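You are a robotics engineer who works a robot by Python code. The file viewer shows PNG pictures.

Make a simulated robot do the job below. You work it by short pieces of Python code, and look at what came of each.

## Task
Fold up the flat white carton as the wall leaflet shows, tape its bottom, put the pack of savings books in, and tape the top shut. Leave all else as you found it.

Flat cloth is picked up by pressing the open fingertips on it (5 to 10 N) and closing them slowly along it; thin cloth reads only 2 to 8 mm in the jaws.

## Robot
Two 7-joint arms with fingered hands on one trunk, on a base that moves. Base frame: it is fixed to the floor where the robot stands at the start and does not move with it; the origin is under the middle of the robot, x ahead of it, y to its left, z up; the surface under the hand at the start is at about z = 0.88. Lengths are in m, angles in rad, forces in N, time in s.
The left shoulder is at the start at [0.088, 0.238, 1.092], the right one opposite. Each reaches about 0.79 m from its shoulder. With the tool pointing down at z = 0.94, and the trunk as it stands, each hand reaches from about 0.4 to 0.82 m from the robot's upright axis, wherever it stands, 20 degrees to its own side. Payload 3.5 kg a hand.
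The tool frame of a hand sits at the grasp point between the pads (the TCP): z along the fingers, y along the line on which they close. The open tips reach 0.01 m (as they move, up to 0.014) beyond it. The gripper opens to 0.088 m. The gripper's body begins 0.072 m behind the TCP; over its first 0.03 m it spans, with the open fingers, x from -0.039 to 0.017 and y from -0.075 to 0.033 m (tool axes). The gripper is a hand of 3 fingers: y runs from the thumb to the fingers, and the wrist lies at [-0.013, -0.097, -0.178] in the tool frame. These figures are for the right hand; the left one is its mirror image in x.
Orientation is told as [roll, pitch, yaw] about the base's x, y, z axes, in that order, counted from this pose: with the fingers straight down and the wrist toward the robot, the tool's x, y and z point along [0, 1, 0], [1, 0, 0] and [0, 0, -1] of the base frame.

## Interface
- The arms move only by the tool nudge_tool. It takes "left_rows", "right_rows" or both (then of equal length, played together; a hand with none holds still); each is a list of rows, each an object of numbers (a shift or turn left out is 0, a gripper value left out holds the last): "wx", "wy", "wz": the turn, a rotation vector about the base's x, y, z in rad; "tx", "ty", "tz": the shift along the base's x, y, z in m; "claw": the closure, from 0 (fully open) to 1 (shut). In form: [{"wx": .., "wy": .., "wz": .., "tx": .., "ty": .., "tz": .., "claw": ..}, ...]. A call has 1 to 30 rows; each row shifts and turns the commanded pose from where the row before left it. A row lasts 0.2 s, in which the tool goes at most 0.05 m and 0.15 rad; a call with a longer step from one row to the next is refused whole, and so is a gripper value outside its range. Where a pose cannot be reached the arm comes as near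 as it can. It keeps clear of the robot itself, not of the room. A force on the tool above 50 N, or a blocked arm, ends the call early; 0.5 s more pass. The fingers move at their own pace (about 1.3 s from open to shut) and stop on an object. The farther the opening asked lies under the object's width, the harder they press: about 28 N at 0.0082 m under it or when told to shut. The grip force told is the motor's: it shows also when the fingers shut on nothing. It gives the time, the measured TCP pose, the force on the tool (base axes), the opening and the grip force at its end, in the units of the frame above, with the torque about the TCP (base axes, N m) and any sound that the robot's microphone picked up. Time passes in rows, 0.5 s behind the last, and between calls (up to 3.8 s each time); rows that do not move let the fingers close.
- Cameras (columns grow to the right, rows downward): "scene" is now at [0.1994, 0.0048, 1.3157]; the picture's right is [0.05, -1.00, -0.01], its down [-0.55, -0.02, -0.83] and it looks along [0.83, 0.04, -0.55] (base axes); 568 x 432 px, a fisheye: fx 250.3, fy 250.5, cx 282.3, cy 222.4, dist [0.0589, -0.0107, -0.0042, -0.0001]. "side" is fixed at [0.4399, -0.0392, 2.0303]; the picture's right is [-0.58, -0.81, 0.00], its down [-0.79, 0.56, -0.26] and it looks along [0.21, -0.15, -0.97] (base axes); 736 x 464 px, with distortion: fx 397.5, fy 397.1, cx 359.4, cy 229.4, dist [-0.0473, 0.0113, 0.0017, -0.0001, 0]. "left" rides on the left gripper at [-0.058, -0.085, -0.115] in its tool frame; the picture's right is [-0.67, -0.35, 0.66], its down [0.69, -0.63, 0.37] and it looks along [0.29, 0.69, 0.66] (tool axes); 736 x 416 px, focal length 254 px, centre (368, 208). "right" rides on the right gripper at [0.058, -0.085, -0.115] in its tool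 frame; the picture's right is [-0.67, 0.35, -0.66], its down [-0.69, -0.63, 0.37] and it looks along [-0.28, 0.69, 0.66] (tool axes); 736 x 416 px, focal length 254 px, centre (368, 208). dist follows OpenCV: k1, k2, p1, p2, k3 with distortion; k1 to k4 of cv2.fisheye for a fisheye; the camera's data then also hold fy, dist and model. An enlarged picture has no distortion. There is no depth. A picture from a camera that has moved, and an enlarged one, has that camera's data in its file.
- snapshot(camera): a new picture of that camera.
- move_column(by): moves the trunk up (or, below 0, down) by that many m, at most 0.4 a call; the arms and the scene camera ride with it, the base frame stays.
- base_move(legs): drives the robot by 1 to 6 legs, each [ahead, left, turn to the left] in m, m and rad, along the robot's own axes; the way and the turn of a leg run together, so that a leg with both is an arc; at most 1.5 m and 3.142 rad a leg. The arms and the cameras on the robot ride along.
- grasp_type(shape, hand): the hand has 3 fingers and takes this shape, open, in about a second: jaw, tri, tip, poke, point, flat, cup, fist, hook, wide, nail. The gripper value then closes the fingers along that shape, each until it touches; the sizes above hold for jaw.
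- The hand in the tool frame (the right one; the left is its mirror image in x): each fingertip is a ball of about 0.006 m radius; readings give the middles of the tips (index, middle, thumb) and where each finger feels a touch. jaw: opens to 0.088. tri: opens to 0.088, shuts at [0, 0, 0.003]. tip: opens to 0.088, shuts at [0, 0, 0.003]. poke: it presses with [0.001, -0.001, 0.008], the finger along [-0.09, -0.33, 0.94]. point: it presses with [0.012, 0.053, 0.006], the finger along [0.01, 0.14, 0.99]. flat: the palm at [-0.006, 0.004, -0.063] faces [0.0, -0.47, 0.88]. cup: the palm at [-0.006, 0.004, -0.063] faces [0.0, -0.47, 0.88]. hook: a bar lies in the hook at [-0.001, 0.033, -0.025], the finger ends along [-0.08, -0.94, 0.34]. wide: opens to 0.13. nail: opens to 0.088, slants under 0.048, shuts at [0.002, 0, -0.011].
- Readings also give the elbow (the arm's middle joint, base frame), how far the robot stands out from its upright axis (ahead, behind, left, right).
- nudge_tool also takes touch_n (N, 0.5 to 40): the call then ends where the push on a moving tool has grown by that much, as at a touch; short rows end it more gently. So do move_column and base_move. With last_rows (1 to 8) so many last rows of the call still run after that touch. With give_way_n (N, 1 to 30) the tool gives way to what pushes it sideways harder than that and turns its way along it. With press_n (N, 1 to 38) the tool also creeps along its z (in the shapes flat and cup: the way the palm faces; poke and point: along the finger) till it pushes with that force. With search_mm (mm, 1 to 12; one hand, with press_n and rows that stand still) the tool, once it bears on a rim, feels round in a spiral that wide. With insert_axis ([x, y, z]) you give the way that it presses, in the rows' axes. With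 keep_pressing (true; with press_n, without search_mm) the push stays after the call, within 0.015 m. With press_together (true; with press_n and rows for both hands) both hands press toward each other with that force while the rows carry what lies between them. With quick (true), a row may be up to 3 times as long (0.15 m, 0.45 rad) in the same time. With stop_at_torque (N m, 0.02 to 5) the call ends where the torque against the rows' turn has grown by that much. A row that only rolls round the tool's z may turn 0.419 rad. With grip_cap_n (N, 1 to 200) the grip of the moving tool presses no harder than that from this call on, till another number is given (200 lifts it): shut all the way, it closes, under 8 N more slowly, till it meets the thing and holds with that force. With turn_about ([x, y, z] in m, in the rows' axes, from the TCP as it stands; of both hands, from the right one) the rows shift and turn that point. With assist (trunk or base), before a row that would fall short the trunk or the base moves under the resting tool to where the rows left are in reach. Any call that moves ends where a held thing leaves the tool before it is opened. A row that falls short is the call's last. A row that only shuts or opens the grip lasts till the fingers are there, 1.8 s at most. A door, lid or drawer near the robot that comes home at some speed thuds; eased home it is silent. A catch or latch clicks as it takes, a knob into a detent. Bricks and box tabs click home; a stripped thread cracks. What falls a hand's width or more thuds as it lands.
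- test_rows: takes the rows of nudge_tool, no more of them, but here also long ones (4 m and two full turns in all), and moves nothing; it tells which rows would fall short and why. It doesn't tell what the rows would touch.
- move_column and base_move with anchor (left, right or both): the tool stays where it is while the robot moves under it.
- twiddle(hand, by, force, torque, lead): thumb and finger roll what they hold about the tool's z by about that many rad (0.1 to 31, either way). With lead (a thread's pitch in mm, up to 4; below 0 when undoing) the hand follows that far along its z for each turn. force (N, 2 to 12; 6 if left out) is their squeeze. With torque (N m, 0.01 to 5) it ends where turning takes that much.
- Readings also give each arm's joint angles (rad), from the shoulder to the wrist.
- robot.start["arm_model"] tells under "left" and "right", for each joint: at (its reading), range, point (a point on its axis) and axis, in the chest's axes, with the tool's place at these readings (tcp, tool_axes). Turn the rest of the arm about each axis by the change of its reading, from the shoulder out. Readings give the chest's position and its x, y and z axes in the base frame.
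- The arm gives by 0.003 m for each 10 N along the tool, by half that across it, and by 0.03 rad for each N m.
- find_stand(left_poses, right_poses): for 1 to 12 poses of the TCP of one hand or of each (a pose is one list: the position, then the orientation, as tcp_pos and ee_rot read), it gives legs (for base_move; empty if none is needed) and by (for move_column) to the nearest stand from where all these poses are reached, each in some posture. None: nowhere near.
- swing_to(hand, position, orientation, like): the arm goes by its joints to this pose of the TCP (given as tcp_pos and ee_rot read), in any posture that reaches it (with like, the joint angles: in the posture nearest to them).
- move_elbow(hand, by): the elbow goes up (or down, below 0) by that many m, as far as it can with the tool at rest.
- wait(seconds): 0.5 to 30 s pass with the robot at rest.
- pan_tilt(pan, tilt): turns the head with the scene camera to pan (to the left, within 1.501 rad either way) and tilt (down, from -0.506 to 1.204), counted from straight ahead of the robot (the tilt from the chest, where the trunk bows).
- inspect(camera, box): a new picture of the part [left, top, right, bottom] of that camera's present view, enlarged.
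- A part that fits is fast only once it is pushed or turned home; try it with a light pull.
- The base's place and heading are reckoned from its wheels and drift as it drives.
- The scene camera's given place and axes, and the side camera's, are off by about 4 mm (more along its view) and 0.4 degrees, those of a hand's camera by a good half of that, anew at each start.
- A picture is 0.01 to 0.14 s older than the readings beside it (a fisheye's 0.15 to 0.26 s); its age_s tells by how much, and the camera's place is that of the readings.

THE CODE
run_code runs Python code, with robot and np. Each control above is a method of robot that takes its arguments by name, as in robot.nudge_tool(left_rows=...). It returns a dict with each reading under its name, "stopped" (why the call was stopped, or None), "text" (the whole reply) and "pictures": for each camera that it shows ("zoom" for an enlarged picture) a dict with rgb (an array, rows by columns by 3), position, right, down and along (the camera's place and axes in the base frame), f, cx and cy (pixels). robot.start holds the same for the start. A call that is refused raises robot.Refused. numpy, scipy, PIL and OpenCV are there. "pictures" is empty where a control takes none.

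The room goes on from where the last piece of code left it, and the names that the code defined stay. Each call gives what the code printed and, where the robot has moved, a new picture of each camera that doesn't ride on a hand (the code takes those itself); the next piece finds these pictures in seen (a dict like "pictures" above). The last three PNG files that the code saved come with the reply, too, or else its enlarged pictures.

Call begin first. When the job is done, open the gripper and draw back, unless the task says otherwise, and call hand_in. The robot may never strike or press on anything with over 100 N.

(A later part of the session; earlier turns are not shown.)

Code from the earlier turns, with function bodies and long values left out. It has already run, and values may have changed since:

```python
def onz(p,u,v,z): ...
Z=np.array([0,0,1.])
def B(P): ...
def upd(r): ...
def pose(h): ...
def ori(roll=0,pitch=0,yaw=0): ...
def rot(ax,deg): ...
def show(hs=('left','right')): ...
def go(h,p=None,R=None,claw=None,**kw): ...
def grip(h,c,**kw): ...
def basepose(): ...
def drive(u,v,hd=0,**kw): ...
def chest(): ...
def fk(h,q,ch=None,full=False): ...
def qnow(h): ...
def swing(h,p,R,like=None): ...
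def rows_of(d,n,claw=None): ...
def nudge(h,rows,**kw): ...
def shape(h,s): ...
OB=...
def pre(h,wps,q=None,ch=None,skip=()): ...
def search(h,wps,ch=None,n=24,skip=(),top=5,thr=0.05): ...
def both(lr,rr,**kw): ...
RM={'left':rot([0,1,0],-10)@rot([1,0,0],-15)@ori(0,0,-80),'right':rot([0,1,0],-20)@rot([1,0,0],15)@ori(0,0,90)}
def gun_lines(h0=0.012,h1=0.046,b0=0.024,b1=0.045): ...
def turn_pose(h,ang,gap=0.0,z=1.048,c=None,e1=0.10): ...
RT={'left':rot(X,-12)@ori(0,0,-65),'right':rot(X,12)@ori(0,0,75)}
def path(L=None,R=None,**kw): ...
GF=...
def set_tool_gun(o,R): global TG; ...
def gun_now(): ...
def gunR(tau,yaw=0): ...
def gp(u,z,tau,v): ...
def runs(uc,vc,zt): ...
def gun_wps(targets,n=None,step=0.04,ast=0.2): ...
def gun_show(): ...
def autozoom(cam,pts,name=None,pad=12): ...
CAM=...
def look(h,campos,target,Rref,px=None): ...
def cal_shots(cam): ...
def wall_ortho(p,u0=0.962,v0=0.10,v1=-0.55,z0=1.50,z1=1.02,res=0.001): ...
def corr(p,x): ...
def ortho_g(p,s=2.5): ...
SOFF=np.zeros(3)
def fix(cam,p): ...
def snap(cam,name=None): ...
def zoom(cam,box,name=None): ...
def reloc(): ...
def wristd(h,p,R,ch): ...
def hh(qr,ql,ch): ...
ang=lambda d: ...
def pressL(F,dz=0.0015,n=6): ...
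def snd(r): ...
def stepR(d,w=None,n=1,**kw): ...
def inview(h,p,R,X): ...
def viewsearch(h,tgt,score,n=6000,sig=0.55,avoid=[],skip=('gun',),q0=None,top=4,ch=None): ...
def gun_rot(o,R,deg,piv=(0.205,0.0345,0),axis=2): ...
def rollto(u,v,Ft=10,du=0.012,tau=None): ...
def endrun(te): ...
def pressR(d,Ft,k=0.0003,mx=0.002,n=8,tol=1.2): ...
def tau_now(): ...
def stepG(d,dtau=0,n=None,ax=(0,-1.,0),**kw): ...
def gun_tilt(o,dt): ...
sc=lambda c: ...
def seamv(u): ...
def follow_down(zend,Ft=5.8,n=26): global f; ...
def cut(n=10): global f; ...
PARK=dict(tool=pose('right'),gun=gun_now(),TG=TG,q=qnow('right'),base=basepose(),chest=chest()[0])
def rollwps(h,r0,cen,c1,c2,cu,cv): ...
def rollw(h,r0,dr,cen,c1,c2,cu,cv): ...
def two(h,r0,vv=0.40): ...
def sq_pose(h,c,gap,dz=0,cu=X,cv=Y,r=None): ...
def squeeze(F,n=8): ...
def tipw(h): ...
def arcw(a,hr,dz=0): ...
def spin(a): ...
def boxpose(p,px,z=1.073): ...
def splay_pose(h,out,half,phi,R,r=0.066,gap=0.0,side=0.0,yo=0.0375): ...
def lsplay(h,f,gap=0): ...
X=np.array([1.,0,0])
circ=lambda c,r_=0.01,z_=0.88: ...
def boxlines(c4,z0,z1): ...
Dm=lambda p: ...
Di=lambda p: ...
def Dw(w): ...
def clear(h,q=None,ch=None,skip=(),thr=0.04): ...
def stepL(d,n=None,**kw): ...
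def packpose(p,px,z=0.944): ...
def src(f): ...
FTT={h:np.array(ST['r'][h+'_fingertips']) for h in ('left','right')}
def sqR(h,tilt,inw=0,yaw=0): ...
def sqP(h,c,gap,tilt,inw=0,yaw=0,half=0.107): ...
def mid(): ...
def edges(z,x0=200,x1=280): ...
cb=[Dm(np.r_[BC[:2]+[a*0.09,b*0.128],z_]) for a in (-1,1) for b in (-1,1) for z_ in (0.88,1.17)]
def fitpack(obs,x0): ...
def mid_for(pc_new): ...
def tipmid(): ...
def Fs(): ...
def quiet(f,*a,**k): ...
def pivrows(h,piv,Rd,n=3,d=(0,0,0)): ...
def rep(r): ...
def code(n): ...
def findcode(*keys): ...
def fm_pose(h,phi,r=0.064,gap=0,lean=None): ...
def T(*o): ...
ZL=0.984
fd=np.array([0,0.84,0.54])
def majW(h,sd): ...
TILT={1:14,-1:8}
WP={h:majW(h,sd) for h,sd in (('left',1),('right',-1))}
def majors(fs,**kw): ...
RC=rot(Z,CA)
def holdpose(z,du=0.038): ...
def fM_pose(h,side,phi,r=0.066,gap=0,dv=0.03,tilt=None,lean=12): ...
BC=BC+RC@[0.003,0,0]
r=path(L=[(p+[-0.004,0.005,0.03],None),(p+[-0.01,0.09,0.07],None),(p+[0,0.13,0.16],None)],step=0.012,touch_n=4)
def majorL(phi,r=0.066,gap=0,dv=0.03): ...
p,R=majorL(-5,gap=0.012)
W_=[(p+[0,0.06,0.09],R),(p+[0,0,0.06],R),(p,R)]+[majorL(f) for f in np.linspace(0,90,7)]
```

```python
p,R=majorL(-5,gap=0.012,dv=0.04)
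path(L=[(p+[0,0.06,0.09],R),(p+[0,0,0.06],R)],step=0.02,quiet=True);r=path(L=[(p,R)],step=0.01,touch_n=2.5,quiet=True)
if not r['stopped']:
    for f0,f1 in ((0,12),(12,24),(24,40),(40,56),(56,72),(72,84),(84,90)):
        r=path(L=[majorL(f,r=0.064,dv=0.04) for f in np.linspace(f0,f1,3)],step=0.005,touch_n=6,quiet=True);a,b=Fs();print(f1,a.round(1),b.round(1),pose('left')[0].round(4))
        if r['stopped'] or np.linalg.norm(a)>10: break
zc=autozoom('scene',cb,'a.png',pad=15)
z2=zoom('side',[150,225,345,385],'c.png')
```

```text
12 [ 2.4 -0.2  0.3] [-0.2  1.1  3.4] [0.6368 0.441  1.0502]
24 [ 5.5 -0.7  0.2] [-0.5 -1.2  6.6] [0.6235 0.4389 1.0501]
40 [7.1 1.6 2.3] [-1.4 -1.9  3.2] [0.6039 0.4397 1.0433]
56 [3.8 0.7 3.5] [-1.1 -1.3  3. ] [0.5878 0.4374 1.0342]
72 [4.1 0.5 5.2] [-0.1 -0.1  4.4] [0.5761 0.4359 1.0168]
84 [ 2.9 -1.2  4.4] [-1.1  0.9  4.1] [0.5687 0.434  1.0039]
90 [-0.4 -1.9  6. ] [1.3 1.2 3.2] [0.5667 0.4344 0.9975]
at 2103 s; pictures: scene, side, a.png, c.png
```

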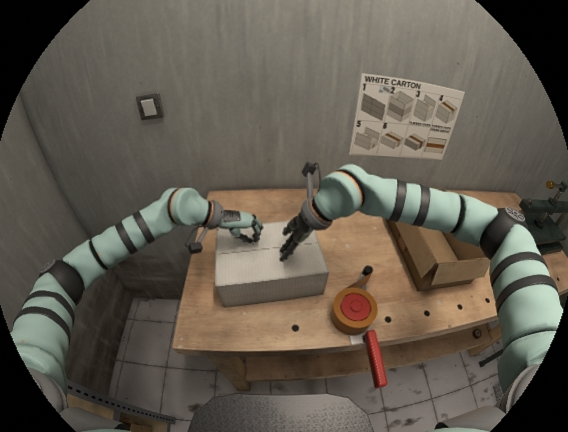

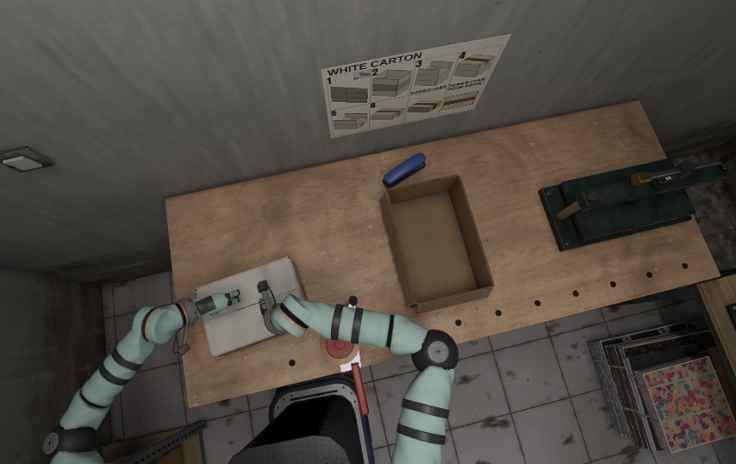

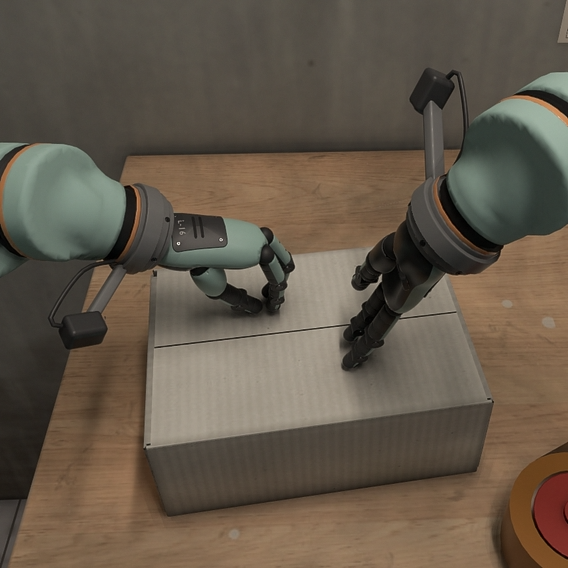

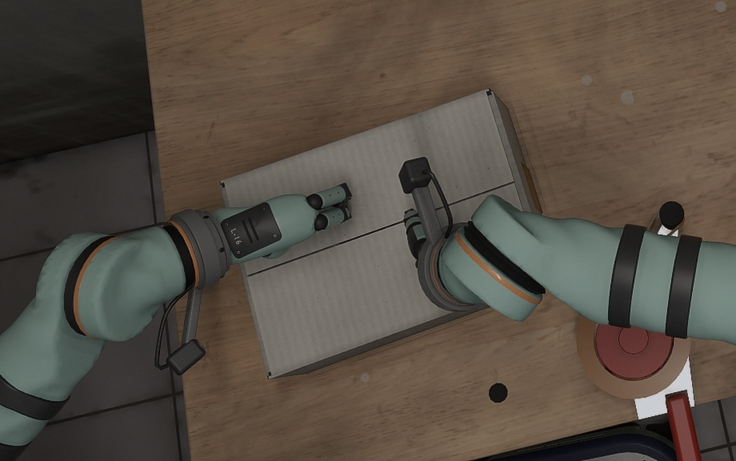

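```python
r=both(rows_of([0,0,-0.004],4),rows_of([0,0,-0.004],4),touch_n=4)
for k in range(3):
    r=upd(robot.wait(seconds=30));print([l for l in r['text'].split('\n') if 'mean' in l])
for n in ['gunT','gun_now','gun_show','gun_wps','gunR','gp','tool_for','gun_pose','pinch_pose','gun_from','fitgun','set_tool_gun','gun_rot','stepG','stepR','gun_tilt','tau_now','pressR','pressL','rollto','FL','follow_down','cut','snd','drawgun']:
    if n in globals() and callable(globals()[n]): src(globals()[n])
    else: print('missing',n,globals().get(n))
```

```text
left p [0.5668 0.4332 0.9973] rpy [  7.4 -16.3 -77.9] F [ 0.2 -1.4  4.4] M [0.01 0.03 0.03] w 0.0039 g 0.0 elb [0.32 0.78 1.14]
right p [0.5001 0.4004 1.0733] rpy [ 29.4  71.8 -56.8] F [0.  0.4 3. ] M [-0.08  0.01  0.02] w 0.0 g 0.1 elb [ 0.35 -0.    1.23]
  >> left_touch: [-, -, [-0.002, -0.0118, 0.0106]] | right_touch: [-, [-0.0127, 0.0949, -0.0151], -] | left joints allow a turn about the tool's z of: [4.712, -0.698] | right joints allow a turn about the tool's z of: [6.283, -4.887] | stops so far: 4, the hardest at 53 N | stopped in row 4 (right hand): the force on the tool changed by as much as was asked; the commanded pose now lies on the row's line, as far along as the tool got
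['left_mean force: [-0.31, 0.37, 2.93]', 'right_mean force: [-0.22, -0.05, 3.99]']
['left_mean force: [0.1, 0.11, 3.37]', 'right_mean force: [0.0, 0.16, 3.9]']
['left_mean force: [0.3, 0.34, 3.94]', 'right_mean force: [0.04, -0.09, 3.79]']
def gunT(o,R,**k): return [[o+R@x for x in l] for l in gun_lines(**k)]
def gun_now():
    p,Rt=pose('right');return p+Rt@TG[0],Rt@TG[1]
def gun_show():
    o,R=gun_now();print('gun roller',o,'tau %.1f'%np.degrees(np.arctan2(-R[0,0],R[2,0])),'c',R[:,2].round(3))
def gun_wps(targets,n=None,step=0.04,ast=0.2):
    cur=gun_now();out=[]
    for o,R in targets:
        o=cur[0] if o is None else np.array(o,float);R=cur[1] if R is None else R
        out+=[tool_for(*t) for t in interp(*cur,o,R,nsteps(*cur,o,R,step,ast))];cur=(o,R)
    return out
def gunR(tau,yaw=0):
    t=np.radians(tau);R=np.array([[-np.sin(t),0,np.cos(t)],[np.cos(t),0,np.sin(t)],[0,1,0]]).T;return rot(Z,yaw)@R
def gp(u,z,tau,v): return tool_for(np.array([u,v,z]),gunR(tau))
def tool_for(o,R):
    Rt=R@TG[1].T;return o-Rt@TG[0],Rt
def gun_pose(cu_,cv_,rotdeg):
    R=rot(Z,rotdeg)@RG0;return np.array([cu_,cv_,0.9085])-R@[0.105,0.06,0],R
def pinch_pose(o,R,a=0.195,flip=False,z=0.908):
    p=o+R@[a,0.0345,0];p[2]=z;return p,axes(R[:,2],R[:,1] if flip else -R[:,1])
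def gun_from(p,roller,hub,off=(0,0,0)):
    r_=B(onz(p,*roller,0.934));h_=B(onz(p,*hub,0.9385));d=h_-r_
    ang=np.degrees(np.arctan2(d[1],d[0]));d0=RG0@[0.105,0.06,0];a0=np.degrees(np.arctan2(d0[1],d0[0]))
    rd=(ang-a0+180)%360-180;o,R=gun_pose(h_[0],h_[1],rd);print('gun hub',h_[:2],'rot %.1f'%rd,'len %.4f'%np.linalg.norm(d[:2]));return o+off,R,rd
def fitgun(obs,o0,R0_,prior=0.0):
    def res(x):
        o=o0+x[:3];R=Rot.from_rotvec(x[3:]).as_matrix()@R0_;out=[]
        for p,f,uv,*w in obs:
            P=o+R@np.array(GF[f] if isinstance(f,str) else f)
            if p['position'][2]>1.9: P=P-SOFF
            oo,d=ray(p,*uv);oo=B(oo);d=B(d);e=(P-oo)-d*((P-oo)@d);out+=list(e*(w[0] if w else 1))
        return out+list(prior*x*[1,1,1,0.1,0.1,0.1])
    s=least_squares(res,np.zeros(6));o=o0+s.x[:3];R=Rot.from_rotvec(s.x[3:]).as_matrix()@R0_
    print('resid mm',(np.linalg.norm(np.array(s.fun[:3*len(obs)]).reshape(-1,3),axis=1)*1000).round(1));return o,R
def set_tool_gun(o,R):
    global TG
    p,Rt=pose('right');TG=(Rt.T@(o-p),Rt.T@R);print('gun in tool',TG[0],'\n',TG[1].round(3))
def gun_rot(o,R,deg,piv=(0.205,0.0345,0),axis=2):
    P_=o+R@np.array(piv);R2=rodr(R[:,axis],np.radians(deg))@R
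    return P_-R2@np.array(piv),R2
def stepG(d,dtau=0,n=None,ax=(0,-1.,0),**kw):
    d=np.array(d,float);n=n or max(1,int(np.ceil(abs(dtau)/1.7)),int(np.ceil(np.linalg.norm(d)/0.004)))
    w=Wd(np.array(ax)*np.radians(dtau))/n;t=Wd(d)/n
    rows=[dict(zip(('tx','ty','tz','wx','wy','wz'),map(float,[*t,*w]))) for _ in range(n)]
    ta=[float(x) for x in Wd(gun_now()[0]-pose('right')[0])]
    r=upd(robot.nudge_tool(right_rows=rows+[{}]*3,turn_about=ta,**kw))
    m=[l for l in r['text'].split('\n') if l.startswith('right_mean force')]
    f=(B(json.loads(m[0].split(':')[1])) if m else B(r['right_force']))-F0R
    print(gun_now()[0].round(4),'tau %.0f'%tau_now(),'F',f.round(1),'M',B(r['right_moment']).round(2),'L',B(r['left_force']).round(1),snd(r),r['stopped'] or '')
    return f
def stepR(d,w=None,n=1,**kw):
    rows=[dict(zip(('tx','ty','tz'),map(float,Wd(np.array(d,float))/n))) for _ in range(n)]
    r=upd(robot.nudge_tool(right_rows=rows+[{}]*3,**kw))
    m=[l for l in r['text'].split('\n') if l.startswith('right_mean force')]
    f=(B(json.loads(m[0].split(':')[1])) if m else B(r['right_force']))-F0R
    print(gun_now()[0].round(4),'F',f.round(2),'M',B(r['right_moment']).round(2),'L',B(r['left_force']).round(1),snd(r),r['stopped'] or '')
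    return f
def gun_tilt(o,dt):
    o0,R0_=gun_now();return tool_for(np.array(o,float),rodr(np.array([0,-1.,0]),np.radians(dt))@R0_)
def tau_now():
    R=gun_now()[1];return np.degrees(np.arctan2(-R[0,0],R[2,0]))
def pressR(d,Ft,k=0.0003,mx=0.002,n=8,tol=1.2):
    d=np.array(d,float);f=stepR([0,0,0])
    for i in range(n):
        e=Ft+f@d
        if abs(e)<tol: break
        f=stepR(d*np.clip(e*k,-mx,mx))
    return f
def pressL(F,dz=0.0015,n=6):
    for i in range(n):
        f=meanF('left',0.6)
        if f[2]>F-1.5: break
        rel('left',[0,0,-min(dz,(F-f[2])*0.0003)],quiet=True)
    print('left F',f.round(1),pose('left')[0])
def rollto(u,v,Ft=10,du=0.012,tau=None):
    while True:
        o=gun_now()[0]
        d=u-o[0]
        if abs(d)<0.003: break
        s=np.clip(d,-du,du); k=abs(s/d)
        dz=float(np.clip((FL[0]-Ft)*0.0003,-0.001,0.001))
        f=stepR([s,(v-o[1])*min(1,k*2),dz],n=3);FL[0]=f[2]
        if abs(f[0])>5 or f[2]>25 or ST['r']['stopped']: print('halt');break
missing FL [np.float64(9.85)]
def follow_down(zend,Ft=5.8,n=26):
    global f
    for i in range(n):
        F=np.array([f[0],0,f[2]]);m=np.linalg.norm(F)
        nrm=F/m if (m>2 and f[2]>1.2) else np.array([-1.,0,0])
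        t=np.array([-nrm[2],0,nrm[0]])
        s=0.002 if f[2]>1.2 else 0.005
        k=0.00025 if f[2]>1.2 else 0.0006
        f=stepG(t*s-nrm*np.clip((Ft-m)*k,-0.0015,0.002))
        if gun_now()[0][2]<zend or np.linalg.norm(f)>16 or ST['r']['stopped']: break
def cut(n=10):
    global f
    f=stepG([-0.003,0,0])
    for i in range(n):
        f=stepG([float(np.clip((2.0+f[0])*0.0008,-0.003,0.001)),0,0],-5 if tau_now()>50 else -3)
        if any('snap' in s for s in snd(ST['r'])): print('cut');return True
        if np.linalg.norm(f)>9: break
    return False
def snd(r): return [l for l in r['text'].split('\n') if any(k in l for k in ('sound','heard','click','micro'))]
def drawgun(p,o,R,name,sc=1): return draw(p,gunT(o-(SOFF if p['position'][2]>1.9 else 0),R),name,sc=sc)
at 2194 s; pictures: scene, side
```

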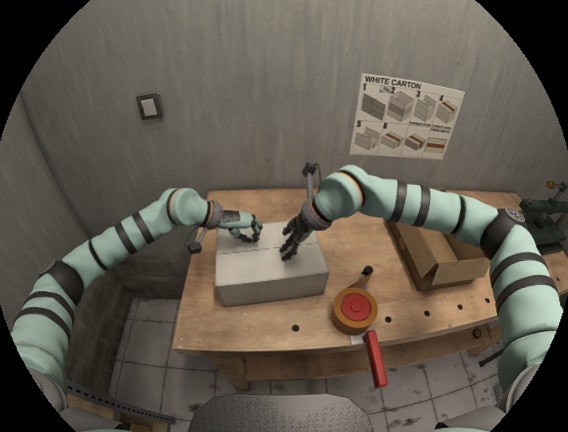

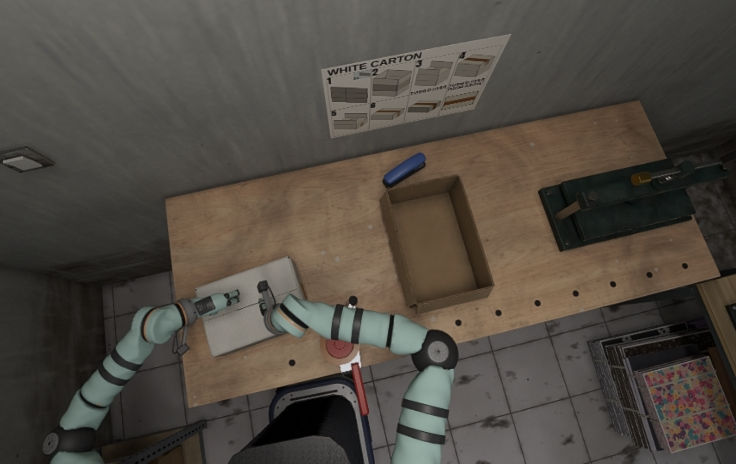

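```python
path(L=[majorL(f,r=0.064,dv=0.04) for f in (84,72,60,52)],R=[fM_pose('right',-1,f,r=0.064) for f in (84,72,60,52)],step=0.008,quiet=True)
path(L=[(pose('left')[0]+[0,0.02,0.06],None),(pose('left')[0]+[0,0.12,0.14],None)],R=[(pose('right')[0]+[0,-0.01,0.05],None),(pose('right')[0]+[0,-0.12,0.10],None)])
upd(robot.wait(seconds=3))
zc=autozoom('scene',cb,'a.png',pad=15)
z2=zoom('side',[150,225,345,385],'c.png')
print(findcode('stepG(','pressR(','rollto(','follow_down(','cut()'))
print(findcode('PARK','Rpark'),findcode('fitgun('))
```

```text
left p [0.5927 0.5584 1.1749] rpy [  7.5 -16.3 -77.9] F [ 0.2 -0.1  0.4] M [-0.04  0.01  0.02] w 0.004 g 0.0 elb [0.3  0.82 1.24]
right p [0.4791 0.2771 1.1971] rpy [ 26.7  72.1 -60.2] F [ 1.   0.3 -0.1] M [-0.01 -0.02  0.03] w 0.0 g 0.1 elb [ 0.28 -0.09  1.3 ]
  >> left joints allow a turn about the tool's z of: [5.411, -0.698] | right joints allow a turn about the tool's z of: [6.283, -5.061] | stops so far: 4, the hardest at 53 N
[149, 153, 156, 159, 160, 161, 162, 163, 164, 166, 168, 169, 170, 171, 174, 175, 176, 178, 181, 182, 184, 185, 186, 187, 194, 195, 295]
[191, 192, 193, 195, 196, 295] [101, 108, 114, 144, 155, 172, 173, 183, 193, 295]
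at 2201 s; pictures: scene, side, a.png, c.png
```

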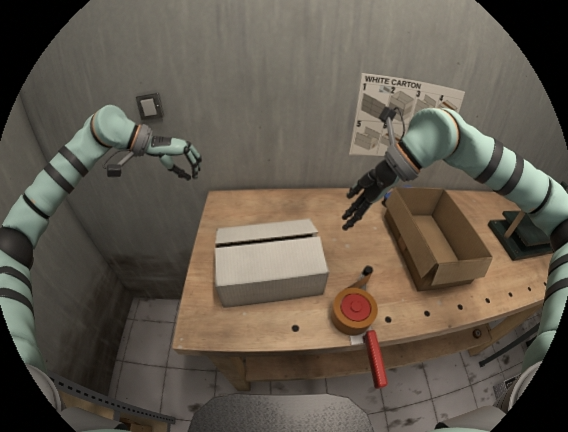

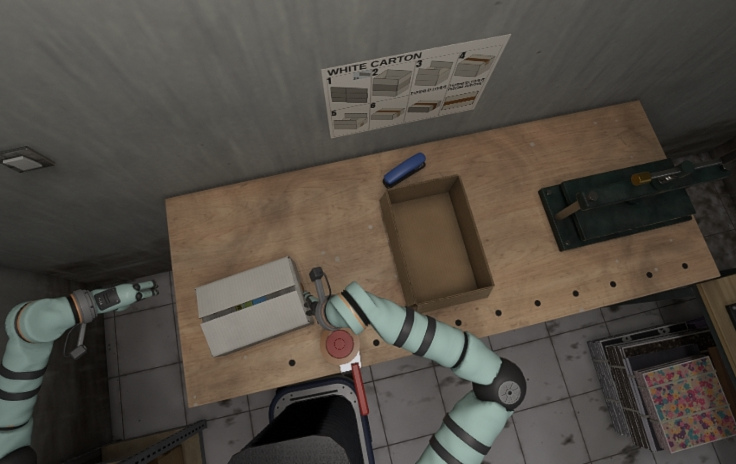

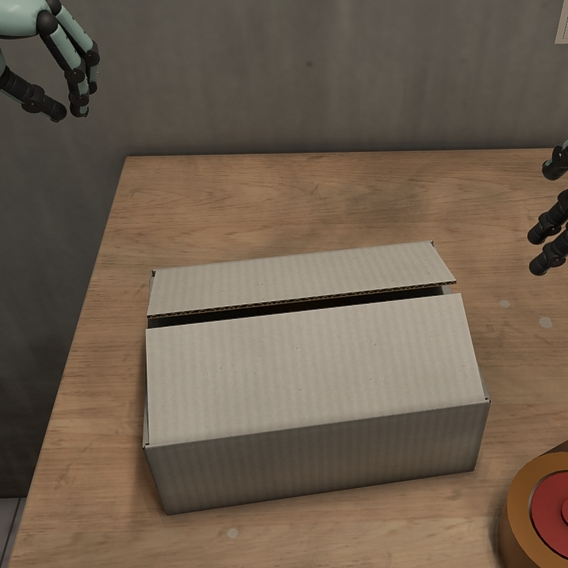

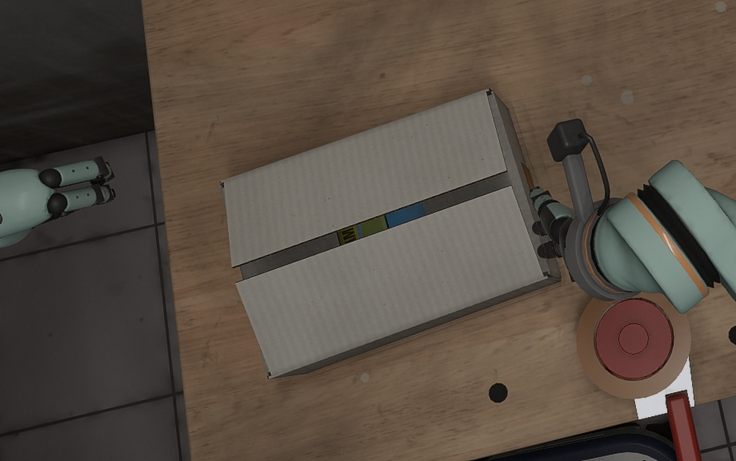

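```python
src(gun_lines);print(GF);print(TG, SOFF);print({k:(v if not isinstance(v,dict) else '...') for k,v in PARK.items()})
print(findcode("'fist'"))
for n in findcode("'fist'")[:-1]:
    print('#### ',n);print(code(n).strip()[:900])
```

```text
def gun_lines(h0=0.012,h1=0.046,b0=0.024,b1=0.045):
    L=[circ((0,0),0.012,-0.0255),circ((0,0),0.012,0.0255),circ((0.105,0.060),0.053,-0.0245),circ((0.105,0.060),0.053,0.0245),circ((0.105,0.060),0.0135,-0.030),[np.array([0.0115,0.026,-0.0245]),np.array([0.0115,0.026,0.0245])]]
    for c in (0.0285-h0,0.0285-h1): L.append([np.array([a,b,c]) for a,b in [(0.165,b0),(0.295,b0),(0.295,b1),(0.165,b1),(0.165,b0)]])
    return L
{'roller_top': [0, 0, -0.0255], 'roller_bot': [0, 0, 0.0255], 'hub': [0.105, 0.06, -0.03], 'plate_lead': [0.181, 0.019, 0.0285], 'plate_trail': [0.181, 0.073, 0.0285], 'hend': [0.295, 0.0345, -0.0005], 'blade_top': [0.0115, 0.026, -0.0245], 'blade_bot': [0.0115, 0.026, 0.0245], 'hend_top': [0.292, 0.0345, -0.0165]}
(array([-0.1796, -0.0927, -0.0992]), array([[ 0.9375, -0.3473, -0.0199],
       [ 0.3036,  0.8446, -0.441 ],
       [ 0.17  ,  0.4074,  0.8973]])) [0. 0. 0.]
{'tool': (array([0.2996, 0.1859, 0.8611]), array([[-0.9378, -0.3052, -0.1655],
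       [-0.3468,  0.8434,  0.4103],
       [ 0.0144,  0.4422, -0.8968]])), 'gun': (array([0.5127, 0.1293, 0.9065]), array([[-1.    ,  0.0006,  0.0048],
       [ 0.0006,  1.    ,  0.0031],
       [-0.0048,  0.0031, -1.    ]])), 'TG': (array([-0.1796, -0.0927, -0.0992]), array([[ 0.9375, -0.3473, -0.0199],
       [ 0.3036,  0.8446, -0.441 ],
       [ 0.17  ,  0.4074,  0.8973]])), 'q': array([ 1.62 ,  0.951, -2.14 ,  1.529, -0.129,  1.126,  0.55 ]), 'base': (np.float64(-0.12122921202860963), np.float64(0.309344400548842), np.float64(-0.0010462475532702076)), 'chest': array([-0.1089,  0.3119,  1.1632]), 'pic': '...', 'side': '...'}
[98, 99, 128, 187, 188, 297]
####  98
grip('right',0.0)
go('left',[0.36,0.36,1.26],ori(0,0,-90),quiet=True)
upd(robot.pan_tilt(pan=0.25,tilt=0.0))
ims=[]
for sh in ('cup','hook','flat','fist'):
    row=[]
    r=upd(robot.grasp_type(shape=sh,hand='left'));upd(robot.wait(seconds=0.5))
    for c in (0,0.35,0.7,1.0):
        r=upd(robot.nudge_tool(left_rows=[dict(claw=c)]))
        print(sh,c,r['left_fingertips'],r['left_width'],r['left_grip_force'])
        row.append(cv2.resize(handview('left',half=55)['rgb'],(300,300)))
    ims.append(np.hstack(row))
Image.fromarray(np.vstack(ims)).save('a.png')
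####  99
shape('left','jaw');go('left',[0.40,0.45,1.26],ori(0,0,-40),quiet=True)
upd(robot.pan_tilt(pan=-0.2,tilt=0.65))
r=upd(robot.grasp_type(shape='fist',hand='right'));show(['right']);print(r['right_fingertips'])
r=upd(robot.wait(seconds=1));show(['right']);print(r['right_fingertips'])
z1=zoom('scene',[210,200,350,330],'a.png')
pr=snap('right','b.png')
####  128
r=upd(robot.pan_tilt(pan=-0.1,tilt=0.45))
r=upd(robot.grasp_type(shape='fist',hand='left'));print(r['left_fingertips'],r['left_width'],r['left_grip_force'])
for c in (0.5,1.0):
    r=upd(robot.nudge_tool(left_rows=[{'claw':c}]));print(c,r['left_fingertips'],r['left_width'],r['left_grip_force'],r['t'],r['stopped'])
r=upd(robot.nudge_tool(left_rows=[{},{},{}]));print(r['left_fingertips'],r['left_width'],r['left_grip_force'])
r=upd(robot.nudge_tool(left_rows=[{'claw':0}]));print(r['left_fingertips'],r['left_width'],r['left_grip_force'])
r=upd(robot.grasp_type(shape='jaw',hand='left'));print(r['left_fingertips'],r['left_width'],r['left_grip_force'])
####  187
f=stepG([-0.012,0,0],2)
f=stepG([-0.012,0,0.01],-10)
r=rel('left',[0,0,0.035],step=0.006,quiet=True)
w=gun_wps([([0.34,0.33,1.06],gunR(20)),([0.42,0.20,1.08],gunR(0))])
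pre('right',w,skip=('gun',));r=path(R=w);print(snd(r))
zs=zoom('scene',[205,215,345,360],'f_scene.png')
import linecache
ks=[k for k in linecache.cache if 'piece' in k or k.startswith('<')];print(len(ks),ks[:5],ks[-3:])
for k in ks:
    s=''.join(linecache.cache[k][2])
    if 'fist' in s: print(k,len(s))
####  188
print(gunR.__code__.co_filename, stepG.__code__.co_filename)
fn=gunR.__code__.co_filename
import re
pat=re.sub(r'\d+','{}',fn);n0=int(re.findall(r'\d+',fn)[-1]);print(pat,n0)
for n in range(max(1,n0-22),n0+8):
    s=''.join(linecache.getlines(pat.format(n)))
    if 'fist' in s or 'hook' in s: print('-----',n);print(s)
at 2201 s; pictures: none, as the robot has not moved
```

```python
hc=np.array([B(onz(zc,*uv,0.984)) for uv in [(144,447),(152,270),(433,241),(490,401)]]);print(hc)
hs=np.array([B(onz(z2,*uv,0.984)) for uv in [(269,378),(220,183),(491,89),(548,275)]]);print(hs)
BC=np.r_[hc.mean(0)[:2],0];CA=(ang(hc[0]-hc[3])+ang(hc[1]-hc[2]))/2-90;print(BC,CA,hs.mean(0))
OB['white']=([0.44,0.25,0.88],[0.65,0.54,1.02])
CT=np.array([0.525,0.412,0])
def turnW(h):
    A=np.linspace(CA,90,12)
    return [turn_pose(h,CA,0.02,1.10),turn_pose(h,CA,0.015,0.958)]+[turn_pose(h,a_,0.0,0.958,c=BC+(CT-BC)*(a_-CA)/(90-CA)) for a_ in A]
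for h in ('left','right'):
    WP[h]=turnW(h);print([w[0].round(3) for w in WP[h][::4]])
pre('left',WP['left'],skip=('white',))
search('right',WP['right'],skip=('white',));
```

```text
[[0.4348 0.5096 0.984 ]
 [0.6164 0.5338 0.984 ]
 [0.6505 0.2759 0.984 ]
 [0.4694 0.2519 0.984 ]]
[[0.439  0.5109 0.984 ]
 [0.6206 0.536  0.984 ]
 [0.6564 0.2755 0.984 ]
 [0.4758 0.2526 0.984 ]]
[0.5428 0.3928 0.    ] 7.580096100538441 [0.5479 0.3937 0.984 ]
[array([0.656, 0.509, 1.1  ]), array([0.6  , 0.53 , 0.958]), array([0.519, 0.549, 0.958]), array([0.441, 0.53 , 0.958])]
[array([0.43 , 0.277, 1.1  ]), array([0.479, 0.263, 0.958]), array([0.547, 0.257, 0.958]), array([0.612, 0.291, 0.958])]
left err 0.000 margin 0.33 q [ 0.63  1.2  -0.87  2.1  -1.87  0.76  2.67] {'shelf': (0.019, 7)}
right err 0.000 m 0.43 [ 0.67  0.47 -0.13  2.09  2.04 -2.09  0.44] elb [0.27 0.02 1.04] -> [ 0.97  0.2  -0.1   0.89  1.6  -1.67 -0.58] {}
right err 0.000 m 0.41 [ 0.88  1.01 -0.6   2.1   2.   -1.29  0.14] elb [ 0.27 -0.08  1.16] -> [ 1.05  0.42 -0.62  0.9   1.97 -1.36 -0.63] {}
right err 0.000 m 0.41 [ 0.93  1.06 -0.68  2.1  -1.8   1.21  2.58] elb [ 0.27 -0.09  1.18] -> [ 1.12  0.5  -0.87  0.9  -1.65  1.21  1.77] {}
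right err 0.000 m 0.39 [ 1.89  1.27 -1.92  2.12 -0.81  0.42  2.28] elb [ 0.27 -0.07  1.37] -> [ 1.39  0.6  -1.57  0.91 -0.79  0.91  1.63] {}
right err 0.000 m 0.39 [ 1.71  1.3  -1.7   2.12  2.34 -0.52 -0.42] elb [ 0.27 -0.08  1.34] -> [ 1.19  0.55 -1.08  0.9   2.34 -1.1  -0.78] {}
at 2201 s; pictures: none, as the robot has not moved
```

```python
def elbs(h,W_,q=None):
    q=qnow(h) if q is None else q;out=[]
    for w in W_:
        q=quiet(pre,h,[w],q,skip=('white',));out.append(fk(h,q,None,True)[2][3].round(2))
    return out
for yaw,ln in ((-65,-12),(-45,-8),(-30,-6)):
    RT['left']=rot(X,ln)@ori(0,0,yaw);W_=turnW('left');print(yaw,elbs('left',W_[::3]+W_[-1:]));pre('left',W_,skip=('white',))
print(qnow('left'))
```

```text
-65 [array([0.36, 0.74, 1.22]), array([0.33, 0.76, 1.14]), array([0.28, 0.82, 1.14]), array([0.24, 0.85, 1.15]), array([0.22, 0.87, 1.16]), array([0.22, 0.87, 1.15])]
left err 0.000 margin 0.33 q [ 0.63  1.2  -0.87  2.1  -1.87  0.76  2.67] {'shelf': (0.019, 7)}
-45 [array([0.35, 0.76, 1.23]), array([0.32, 0.78, 1.15]), array([0.27, 0.82, 1.14]), array([0.23, 0.84, 1.11]), array([0.19, 0.84, 1.07]), array([0.18, 0.83, 1.05])]
left err 0.000 margin 0.06 q [ 0.32  0.85 -0.44  2.22 -2.58  1.35  2.92] {'shelf': (0.039, 7)}
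-30 [array([0.35, 0.74, 1.19]), array([0.3 , 0.74, 1.08]), array([0.25, 0.78, 1.05]), array([0.21, 0.79, 1.03]), array([0.17, 0.8 , 1.02]), array([0.16, 0.8 , 1.02])]
left err 0.024 margin 0.04 q [ 0.25  0.71 -0.32  2.24 -2.82  1.57  2.96] {}
[ 1.171  1.115 -0.726  1.48  -1.475  1.316  1.923]
at 2201 s; pictures: none, as the robot has not moved
```

```python
RT['left']=rot(X,-12)@ori(0,0,-62)
BCt=Di(BC);CTt=Di(CT)
drive(0.005,0.33,basepose()[2]);reloc();BC=Dm(BCt);BC[2]=0;CT=Dm(CTt);CT[2]=0;print(BC)
shape('right','jaw');grip('right',0.97)
for h in ('left','right'): WP[h]=turnW(h)
p,R=WP['right'][0]
swing('right',p+[0,-0.04,0.07],R,[1.3,1.1,-1.1,1.9,2.2,-1.0,-0.3])
for h in ('left','right'): pre(h,WP[h],skip=('white',))
r=path(L=WP['left'],R=WP['right'],step=0.08,ast=0.3,test=True)
```

```text
base [ 0.0069  0.3275 -0.021 ] None
reloc [0, 2, 3, 4, 5] shift at work place [-0.0092 -0.0033] deg 0.01 max res 1.8 mm
[0.538  0.3905 0.    ]
right jaw [[0.005, 0.0509, 0.0019], [-0.0092, 0.0515, 0.003], [0.0089, -0.042, 0.0032]] None
right p [0.4443 0.2301 1.1985] rpy [ 26.5  72.2 -60.1] F [ 0.2 -1.1 -0.6] M [-0.   -0.02 -0.01] w 0.0017 g 0.0 elb [ 0.24 -0.13  1.3 ]
  >> left_mean force: [-0.06, -0.01, 0.02] | right_mean force: [-0.16, -0.11, -0.01] | right joints allow a turn about the tool's z of: [6.283, -5.061] | stops so far: 4, the hardest at 53 N
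right p [0.4237 0.234  1.1698] rpy [  3.  -11.6  74.6] F [-0.8  0.4  1.1] M [-0.03 -0.01  0.  ] w 0.002 g 0.0 elb [ 0.24 -0.13  1.31]
  >> stops so far: 4, the hardest at 53 N
  q [ 1.5   1.26 -1.19  2.    2.34 -0.93 -0.12] None
left err 0.000 margin 0.52 q [ 0.62  1.26 -0.84  1.98 -1.65  0.75  2.48] {}
right err 0.000 margin 0.45 q [ 1.28  0.28 -0.91  0.48  2.26 -1.24 -0.86] {}
every row is in reach
left fingertips at the last pose, as now bent (base frame): [[0.581, 0.31, 0.957], [0.595, 0.312, 0.956], [0.584, 0.326, 0.955]]
right fingertips at the last pose, as now bent (base frame): [[0.69, 0.052, 0.956], [0.702, 0.045, 0.956], [0.685, 0.037, 0.954]]
at 2211 s; pictures: scene, side
```

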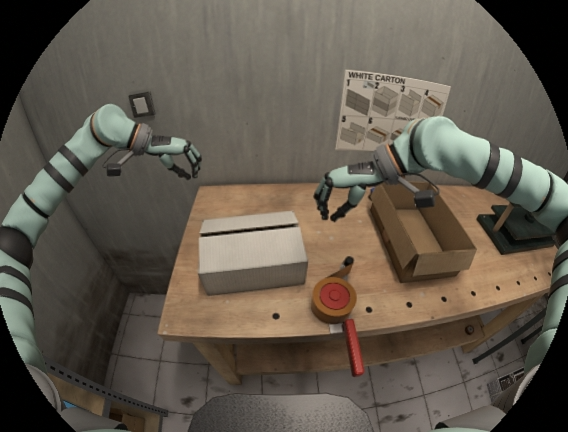

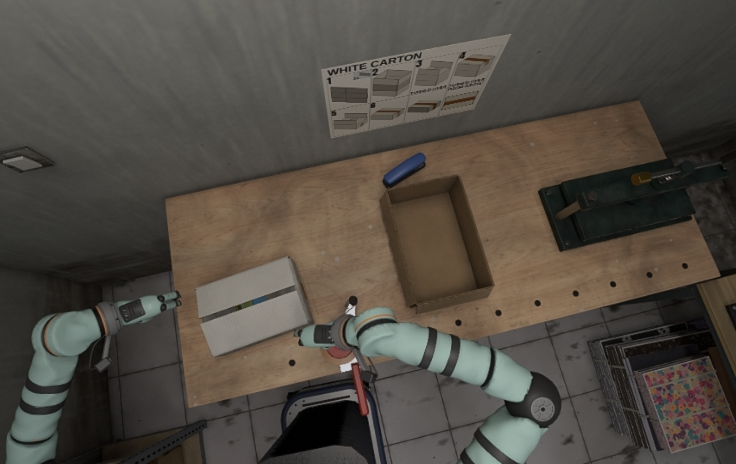

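```python
path(L=WP['left'][:1],R=WP['right'][:1],quiet=True)
r=path(L=WP['left'][1:2],R=WP['right'][1:2],step=0.012,touch_n=3)
if not r['stopped']:
    r=path(L=WP['left'][2:8],R=WP['right'][2:8],step=0.008,touch_n=9)
    z1=zoom('side',[150,225,345,385],'b.png')
    if not r['stopped']: r=path(L=WP['left'][8:],R=WP['right'][8:],step=0.008,touch_n=9)
z2=zoom('side',[150,225,345,385],'c.png')
```

```text
left p [0.6462 0.5044 0.959 ] rpy [ -5.5 -10.7 -61.5] F [ 0.3 -1.  -0.3] M [-0.03 -0.    0.01] w 0.004 g 0.0 elb [0.33 0.67 1.16]
right p [0.4293 0.2744 0.9593] rpy [  3.4 -11.8  75. ] F [ 0.1 -0.3 -0.5] M [ 0.03  0.01 -0.02] w 0.002 g 0.1 elb [ 0.28 -0.1   1.19]
  >> left joints allow a turn about the tool's z of: [0.0, -0.524] | right joints allow a turn about the tool's z of: [0.0, -4.014] | stops so far: 4, the hardest at 53 N
left p [0.534  0.5476 0.9593] rpy [ -5.5 -10.6 -61.5] F [2.5 2.  0. ] M [-0.05  0.06  0.07] w 0.0024 g 0.2 elb [0.24 0.79 1.15]
right p [0.5233 0.253  0.9561] rpy [  3.1 -11.4  74.8] F [-2.9 -0.9  1.4] M [ 0.05 -0.08  0.06] w 0.002 g 0.0 elb [ 0.29 -0.06  1.17]
  >> left_touch: [[-0.0132, 0.0225, -0.0189], -, -] | right_touch: [-, [-0.0119, 0.0363, -0.019], -] | left joints allow a turn about the tool's z of: [6.283, -0.524] | right joints allow a turn about the tool's z of: [0.349, -1.222] | stops so far: 4, the hardest at 53 N
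left p [0.4196 0.5183 0.9579] rpy [ -6.1 -10.5 -61. ] F [0.1 2.5 1.3] M [-0.12 -0.    0.1 ] w 0.0018 g 0.2 elb [0.17 0.83 1.16]
right p [0.6218 0.3021 0.9591] rpy [  3.2 -11.3  74.7] F [-0.6 -3.2  1.3] M [ 0.12 -0.06 -0.05] w 0.0016 g 0.1 elb [0.34 0.09 1.17]
  >> left_touch: [-, [0.0078, 0.0363, -0.0203], -] | right_touch: [-, [-0.0085, 0.0339, -0.0177], -] | left joints allow a turn about the tool's z of: [4.712, -0.698] | right joints allow a turn about the tool's z of: [0.524, 0.0] | stops so far: 4, the hardest at 53 N
at 2230 s; pictures: scene, side, b.png, c.png
```

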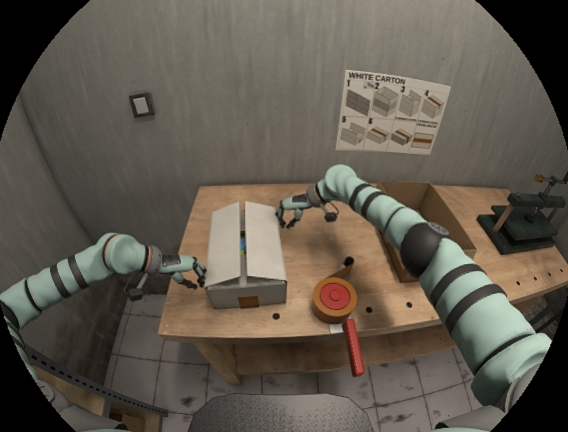

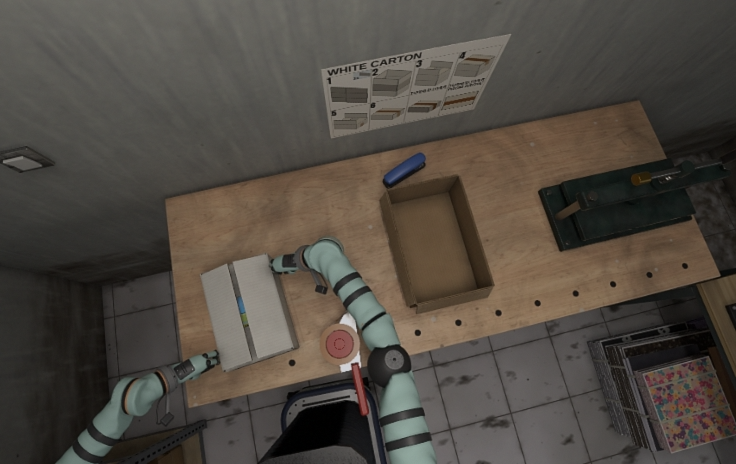

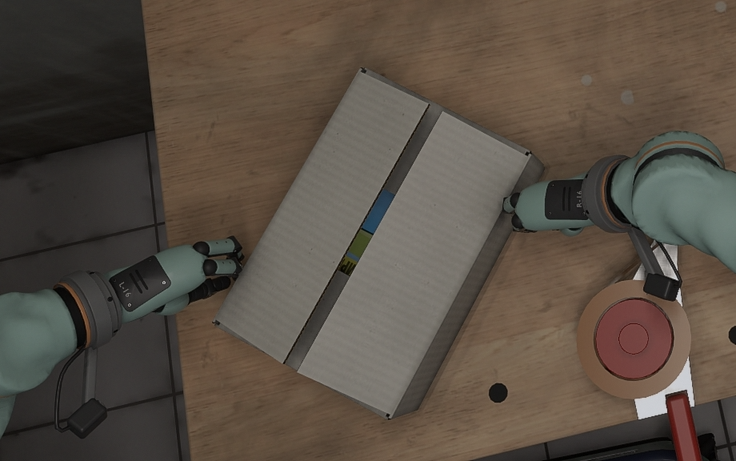

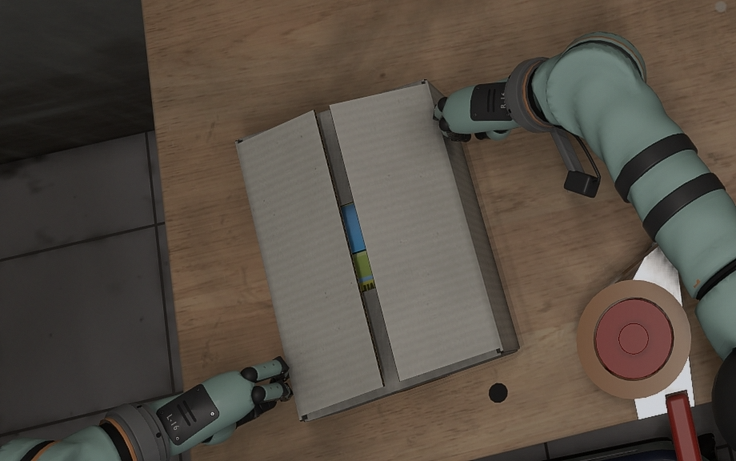

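```python
r=both(rows_of([0,0.025,0],4),rows_of([0,-0.025,0],4))
z2=zoom('side',[150,225,345,385],'c.png')
hs=np.array([B(onz(z2,*uv,0.984)) for uv in [(302,420),(237,142),(426,81),(501,352)]]);print(hs,hs.mean(0),Di(hs.mean(0)),ang(hs[1]-hs[0]),ang(hs[2]-hs[3]))
zc=autozoom('scene',[Dm([0.525+a*0.13,0.41+b*0.09,z_]) for a in (-1,1) for b in (-1,1) for z_ in (0.88,1.02)],'a.png',pad=15)
```

```text
left p [0.4209 0.5416 0.9566] rpy [ -6.1 -10.4 -61.3] F [0.8 0.9 0.1] M [ 0.02 -0.    0.  ] w 0.0011 g 0.1 elb [0.16 0.84 1.17]
right p [0.6222 0.2769 0.9587] rpy [  3.2 -11.1  74.7] F [ 0.2  0.1 -0.1] M [-0.01 -0.02 -0.01] w 0.0014 g 0.0 elb [0.34 0.06 1.17]
  >> left joints allow a turn about the tool's z of: [4.712, -0.349] | right joints allow a turn about the tool's z of: [0.524, 0.0] | stops so far: 4, the hardest at 53 N
[[0.3931 0.4841 0.984 ]
 [0.6509 0.5141 0.984 ]
 [0.672  0.3322 0.984 ]
 [0.4135 0.3031 0.984 ]] [0.5324 0.4084 0.984 ] [0.5416 0.4117 0.984 ] 6.634880693339638 6.417821945005903
at 2231 s; pictures: scene, side, c.png, a.png
```

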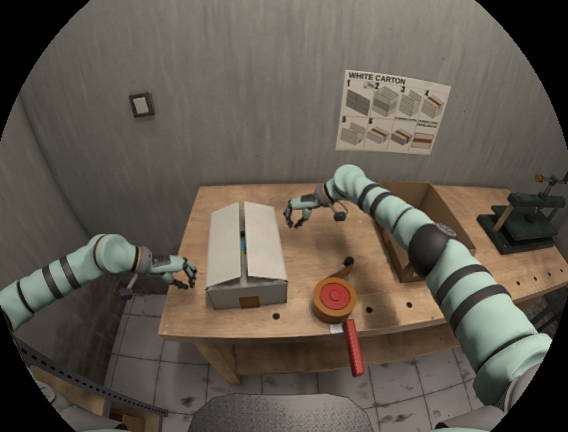

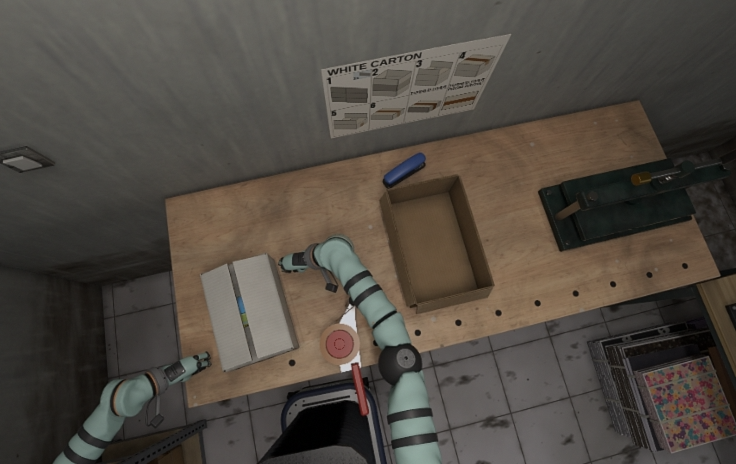

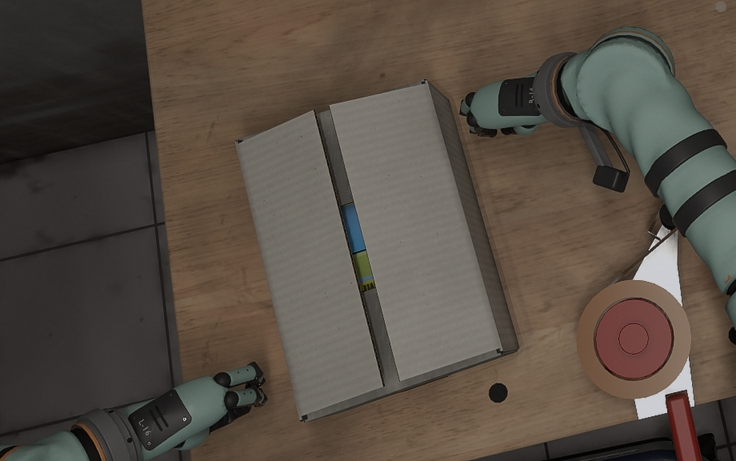

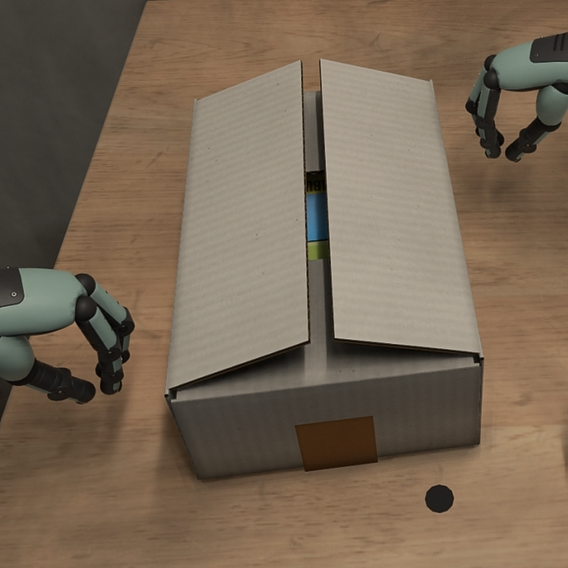

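```python
go('left',[0.50,0.56,1.15],ori(0,0,-45),quiet=True)
r=drive(0.06,0.40,basepose()[2],anchor='right');reloc();show()
cb=[Dm([0.52+a*0.14,0.415+b*0.095,z_]) for a in (-1,1) for b in (-1,1) for z_ in (0.88,1.02)]
fw=Dm([0.673,0.352,0.958])
W_=[(Dm([0.67,0.275,0.965]),RT['right']),(Dm([0.715,0.29,0.962]),RT['right']),(fw+[0.04,0,0],RT['right']),(fw+[0.022,0,0],RT['right']),(fw+[-0.03,0,0],RT['right'])]
pre('right',W_,skip=('white',));r=path(R=W_,test=True)
```

```text
base [ 0.0579  0.4005 -0.021 ] None
reloc [0, 2, 3, 4] shift at work place [-0.008  -0.0018] deg 0.04 max res 1.3 mm
left p [0.5526 0.6289 1.1511] rpy [  0.5  -0.1 -45.1] F [0.1 0.2 1.1] M [-0.01 -0.01 -0.01] w 0.0011 g 0.0 elb [0.28 0.89 1.27]
right p [0.6215 0.2731 0.9595] rpy [  3.2 -11.7  74.5] F [-1.   0.4 -0.3] M [ 0.01 -0.01  0.02] w 0.0014 g 0.0 elb [0.35 0.02 1.17]
  >> stops so far: 4, the hardest at 53 N
right err 0.036 margin 0.04 q [ 1.38  0.15 -0.9   0.07  2.45 -1.44 -1.04] {}
right hand would fall short: row 4 (row 4: the arm is stretched; short by 0.019 m and 0.0 rad; another posture of the arm reaches the last pose; with assist the robot looks for a place from which the rows are in reach)
right fingertips at the last pose, as now bent (base frame): [[0.722, 0.093, 0.955], [0.734, 0.085, 0.955], [0.717, 0.078, 0.953]]
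at 2236 s; pictures: scene, side
```

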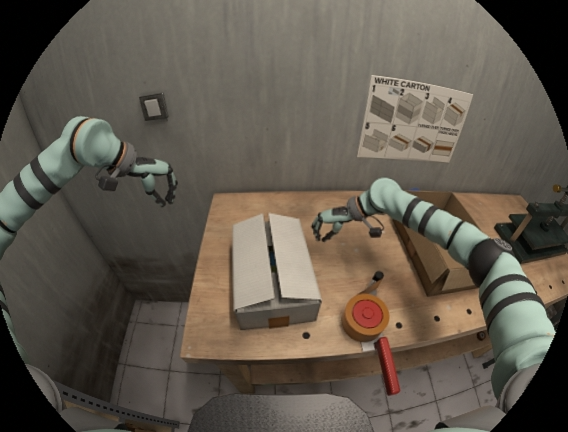

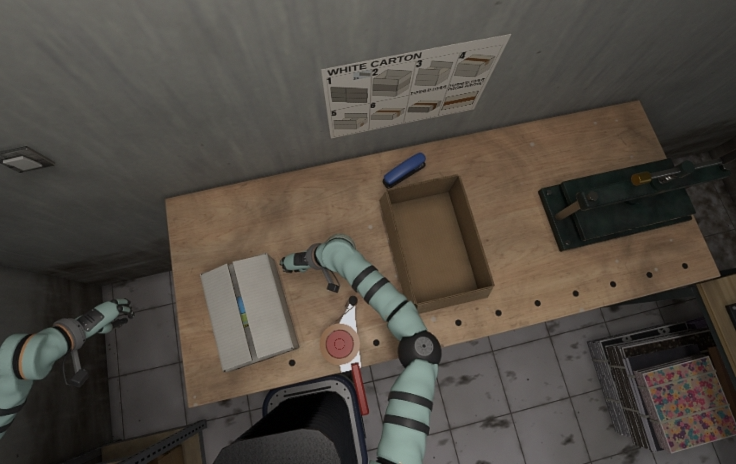

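```python
go('left',[0.55,0.52,1.16],ori(0,0,-55),quiet=True)
r=upd(robot.move_column(by=-0.10,anchor='both'));print(r['stopped'],chest()[0]);show()
pre('right',W_,skip=('white',));r=path(R=W_,test=True)
if 'every row is in reach' in r['text']:
    r=path(R=W_[:3],step=0.015,touch_n=3,quiet=True)
    r=path(R=W_[3:4],step=0.004,touch_n=2.5);
    z2=zoom('side',[150,225,345,385],'c.png')
```

```text
None [0.0781 0.3994 1.1416]
left p [0.5491 0.523  1.1616] rpy [ -0.1   0.1 -55.2] F [ 0.4 -0.2 -0.4] M [0.03 0.   0.02] w 0.0011 g 0.0 elb [0.37 0.83 1.21]
right p [0.6209 0.2743 0.9603] rpy [  3.  -11.7  74.6] F [-1.1 -0.1  1.1] M [ 0.03 -0.01 -0.01] w 0.0014 g 0.0 elb [ 0.37 -0.02  1.12]
  >> stops so far: 4, the hardest at 53 N
right err 0.000 margin 0.44 q [ 1.29  0.71 -0.88  1.33  2.11 -1.21 -0.3 ] {'brown': (0.038, 7)}
every row is in reach
right fingertips at the last pose, as now bent (base frame): [[0.722, 0.092, 0.955], [0.734, 0.084, 0.954], [0.717, 0.077, 0.952]]
STOPPED stopped in row 5 (right hand): the force on the tool changed by as much as was asked; the commanded pose now lies on the row's line, as far along as the tool got
right p [0.6885 0.3519 0.9588] rpy [  3.3 -11.6  75.1] F [2.3 0.9 0.1] M [-0.06 -0.01  0.01] w 0.0025 g 0.0 elb [0.42 0.08 1.11]
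  >> right_touch: [-, -, [0.0064, -0.0136, -0.0138]] | right joints allow a turn about the tool's z of: [2.793, -0.349] | stops so far: 4, the hardest at 53 N | stopped in row 5 (right hand): the force on the tool changed by as much as was asked; the commanded pose now lies on the row's line, as far along as the tool got
at 2248 s; pictures: scene, side, c.png
```

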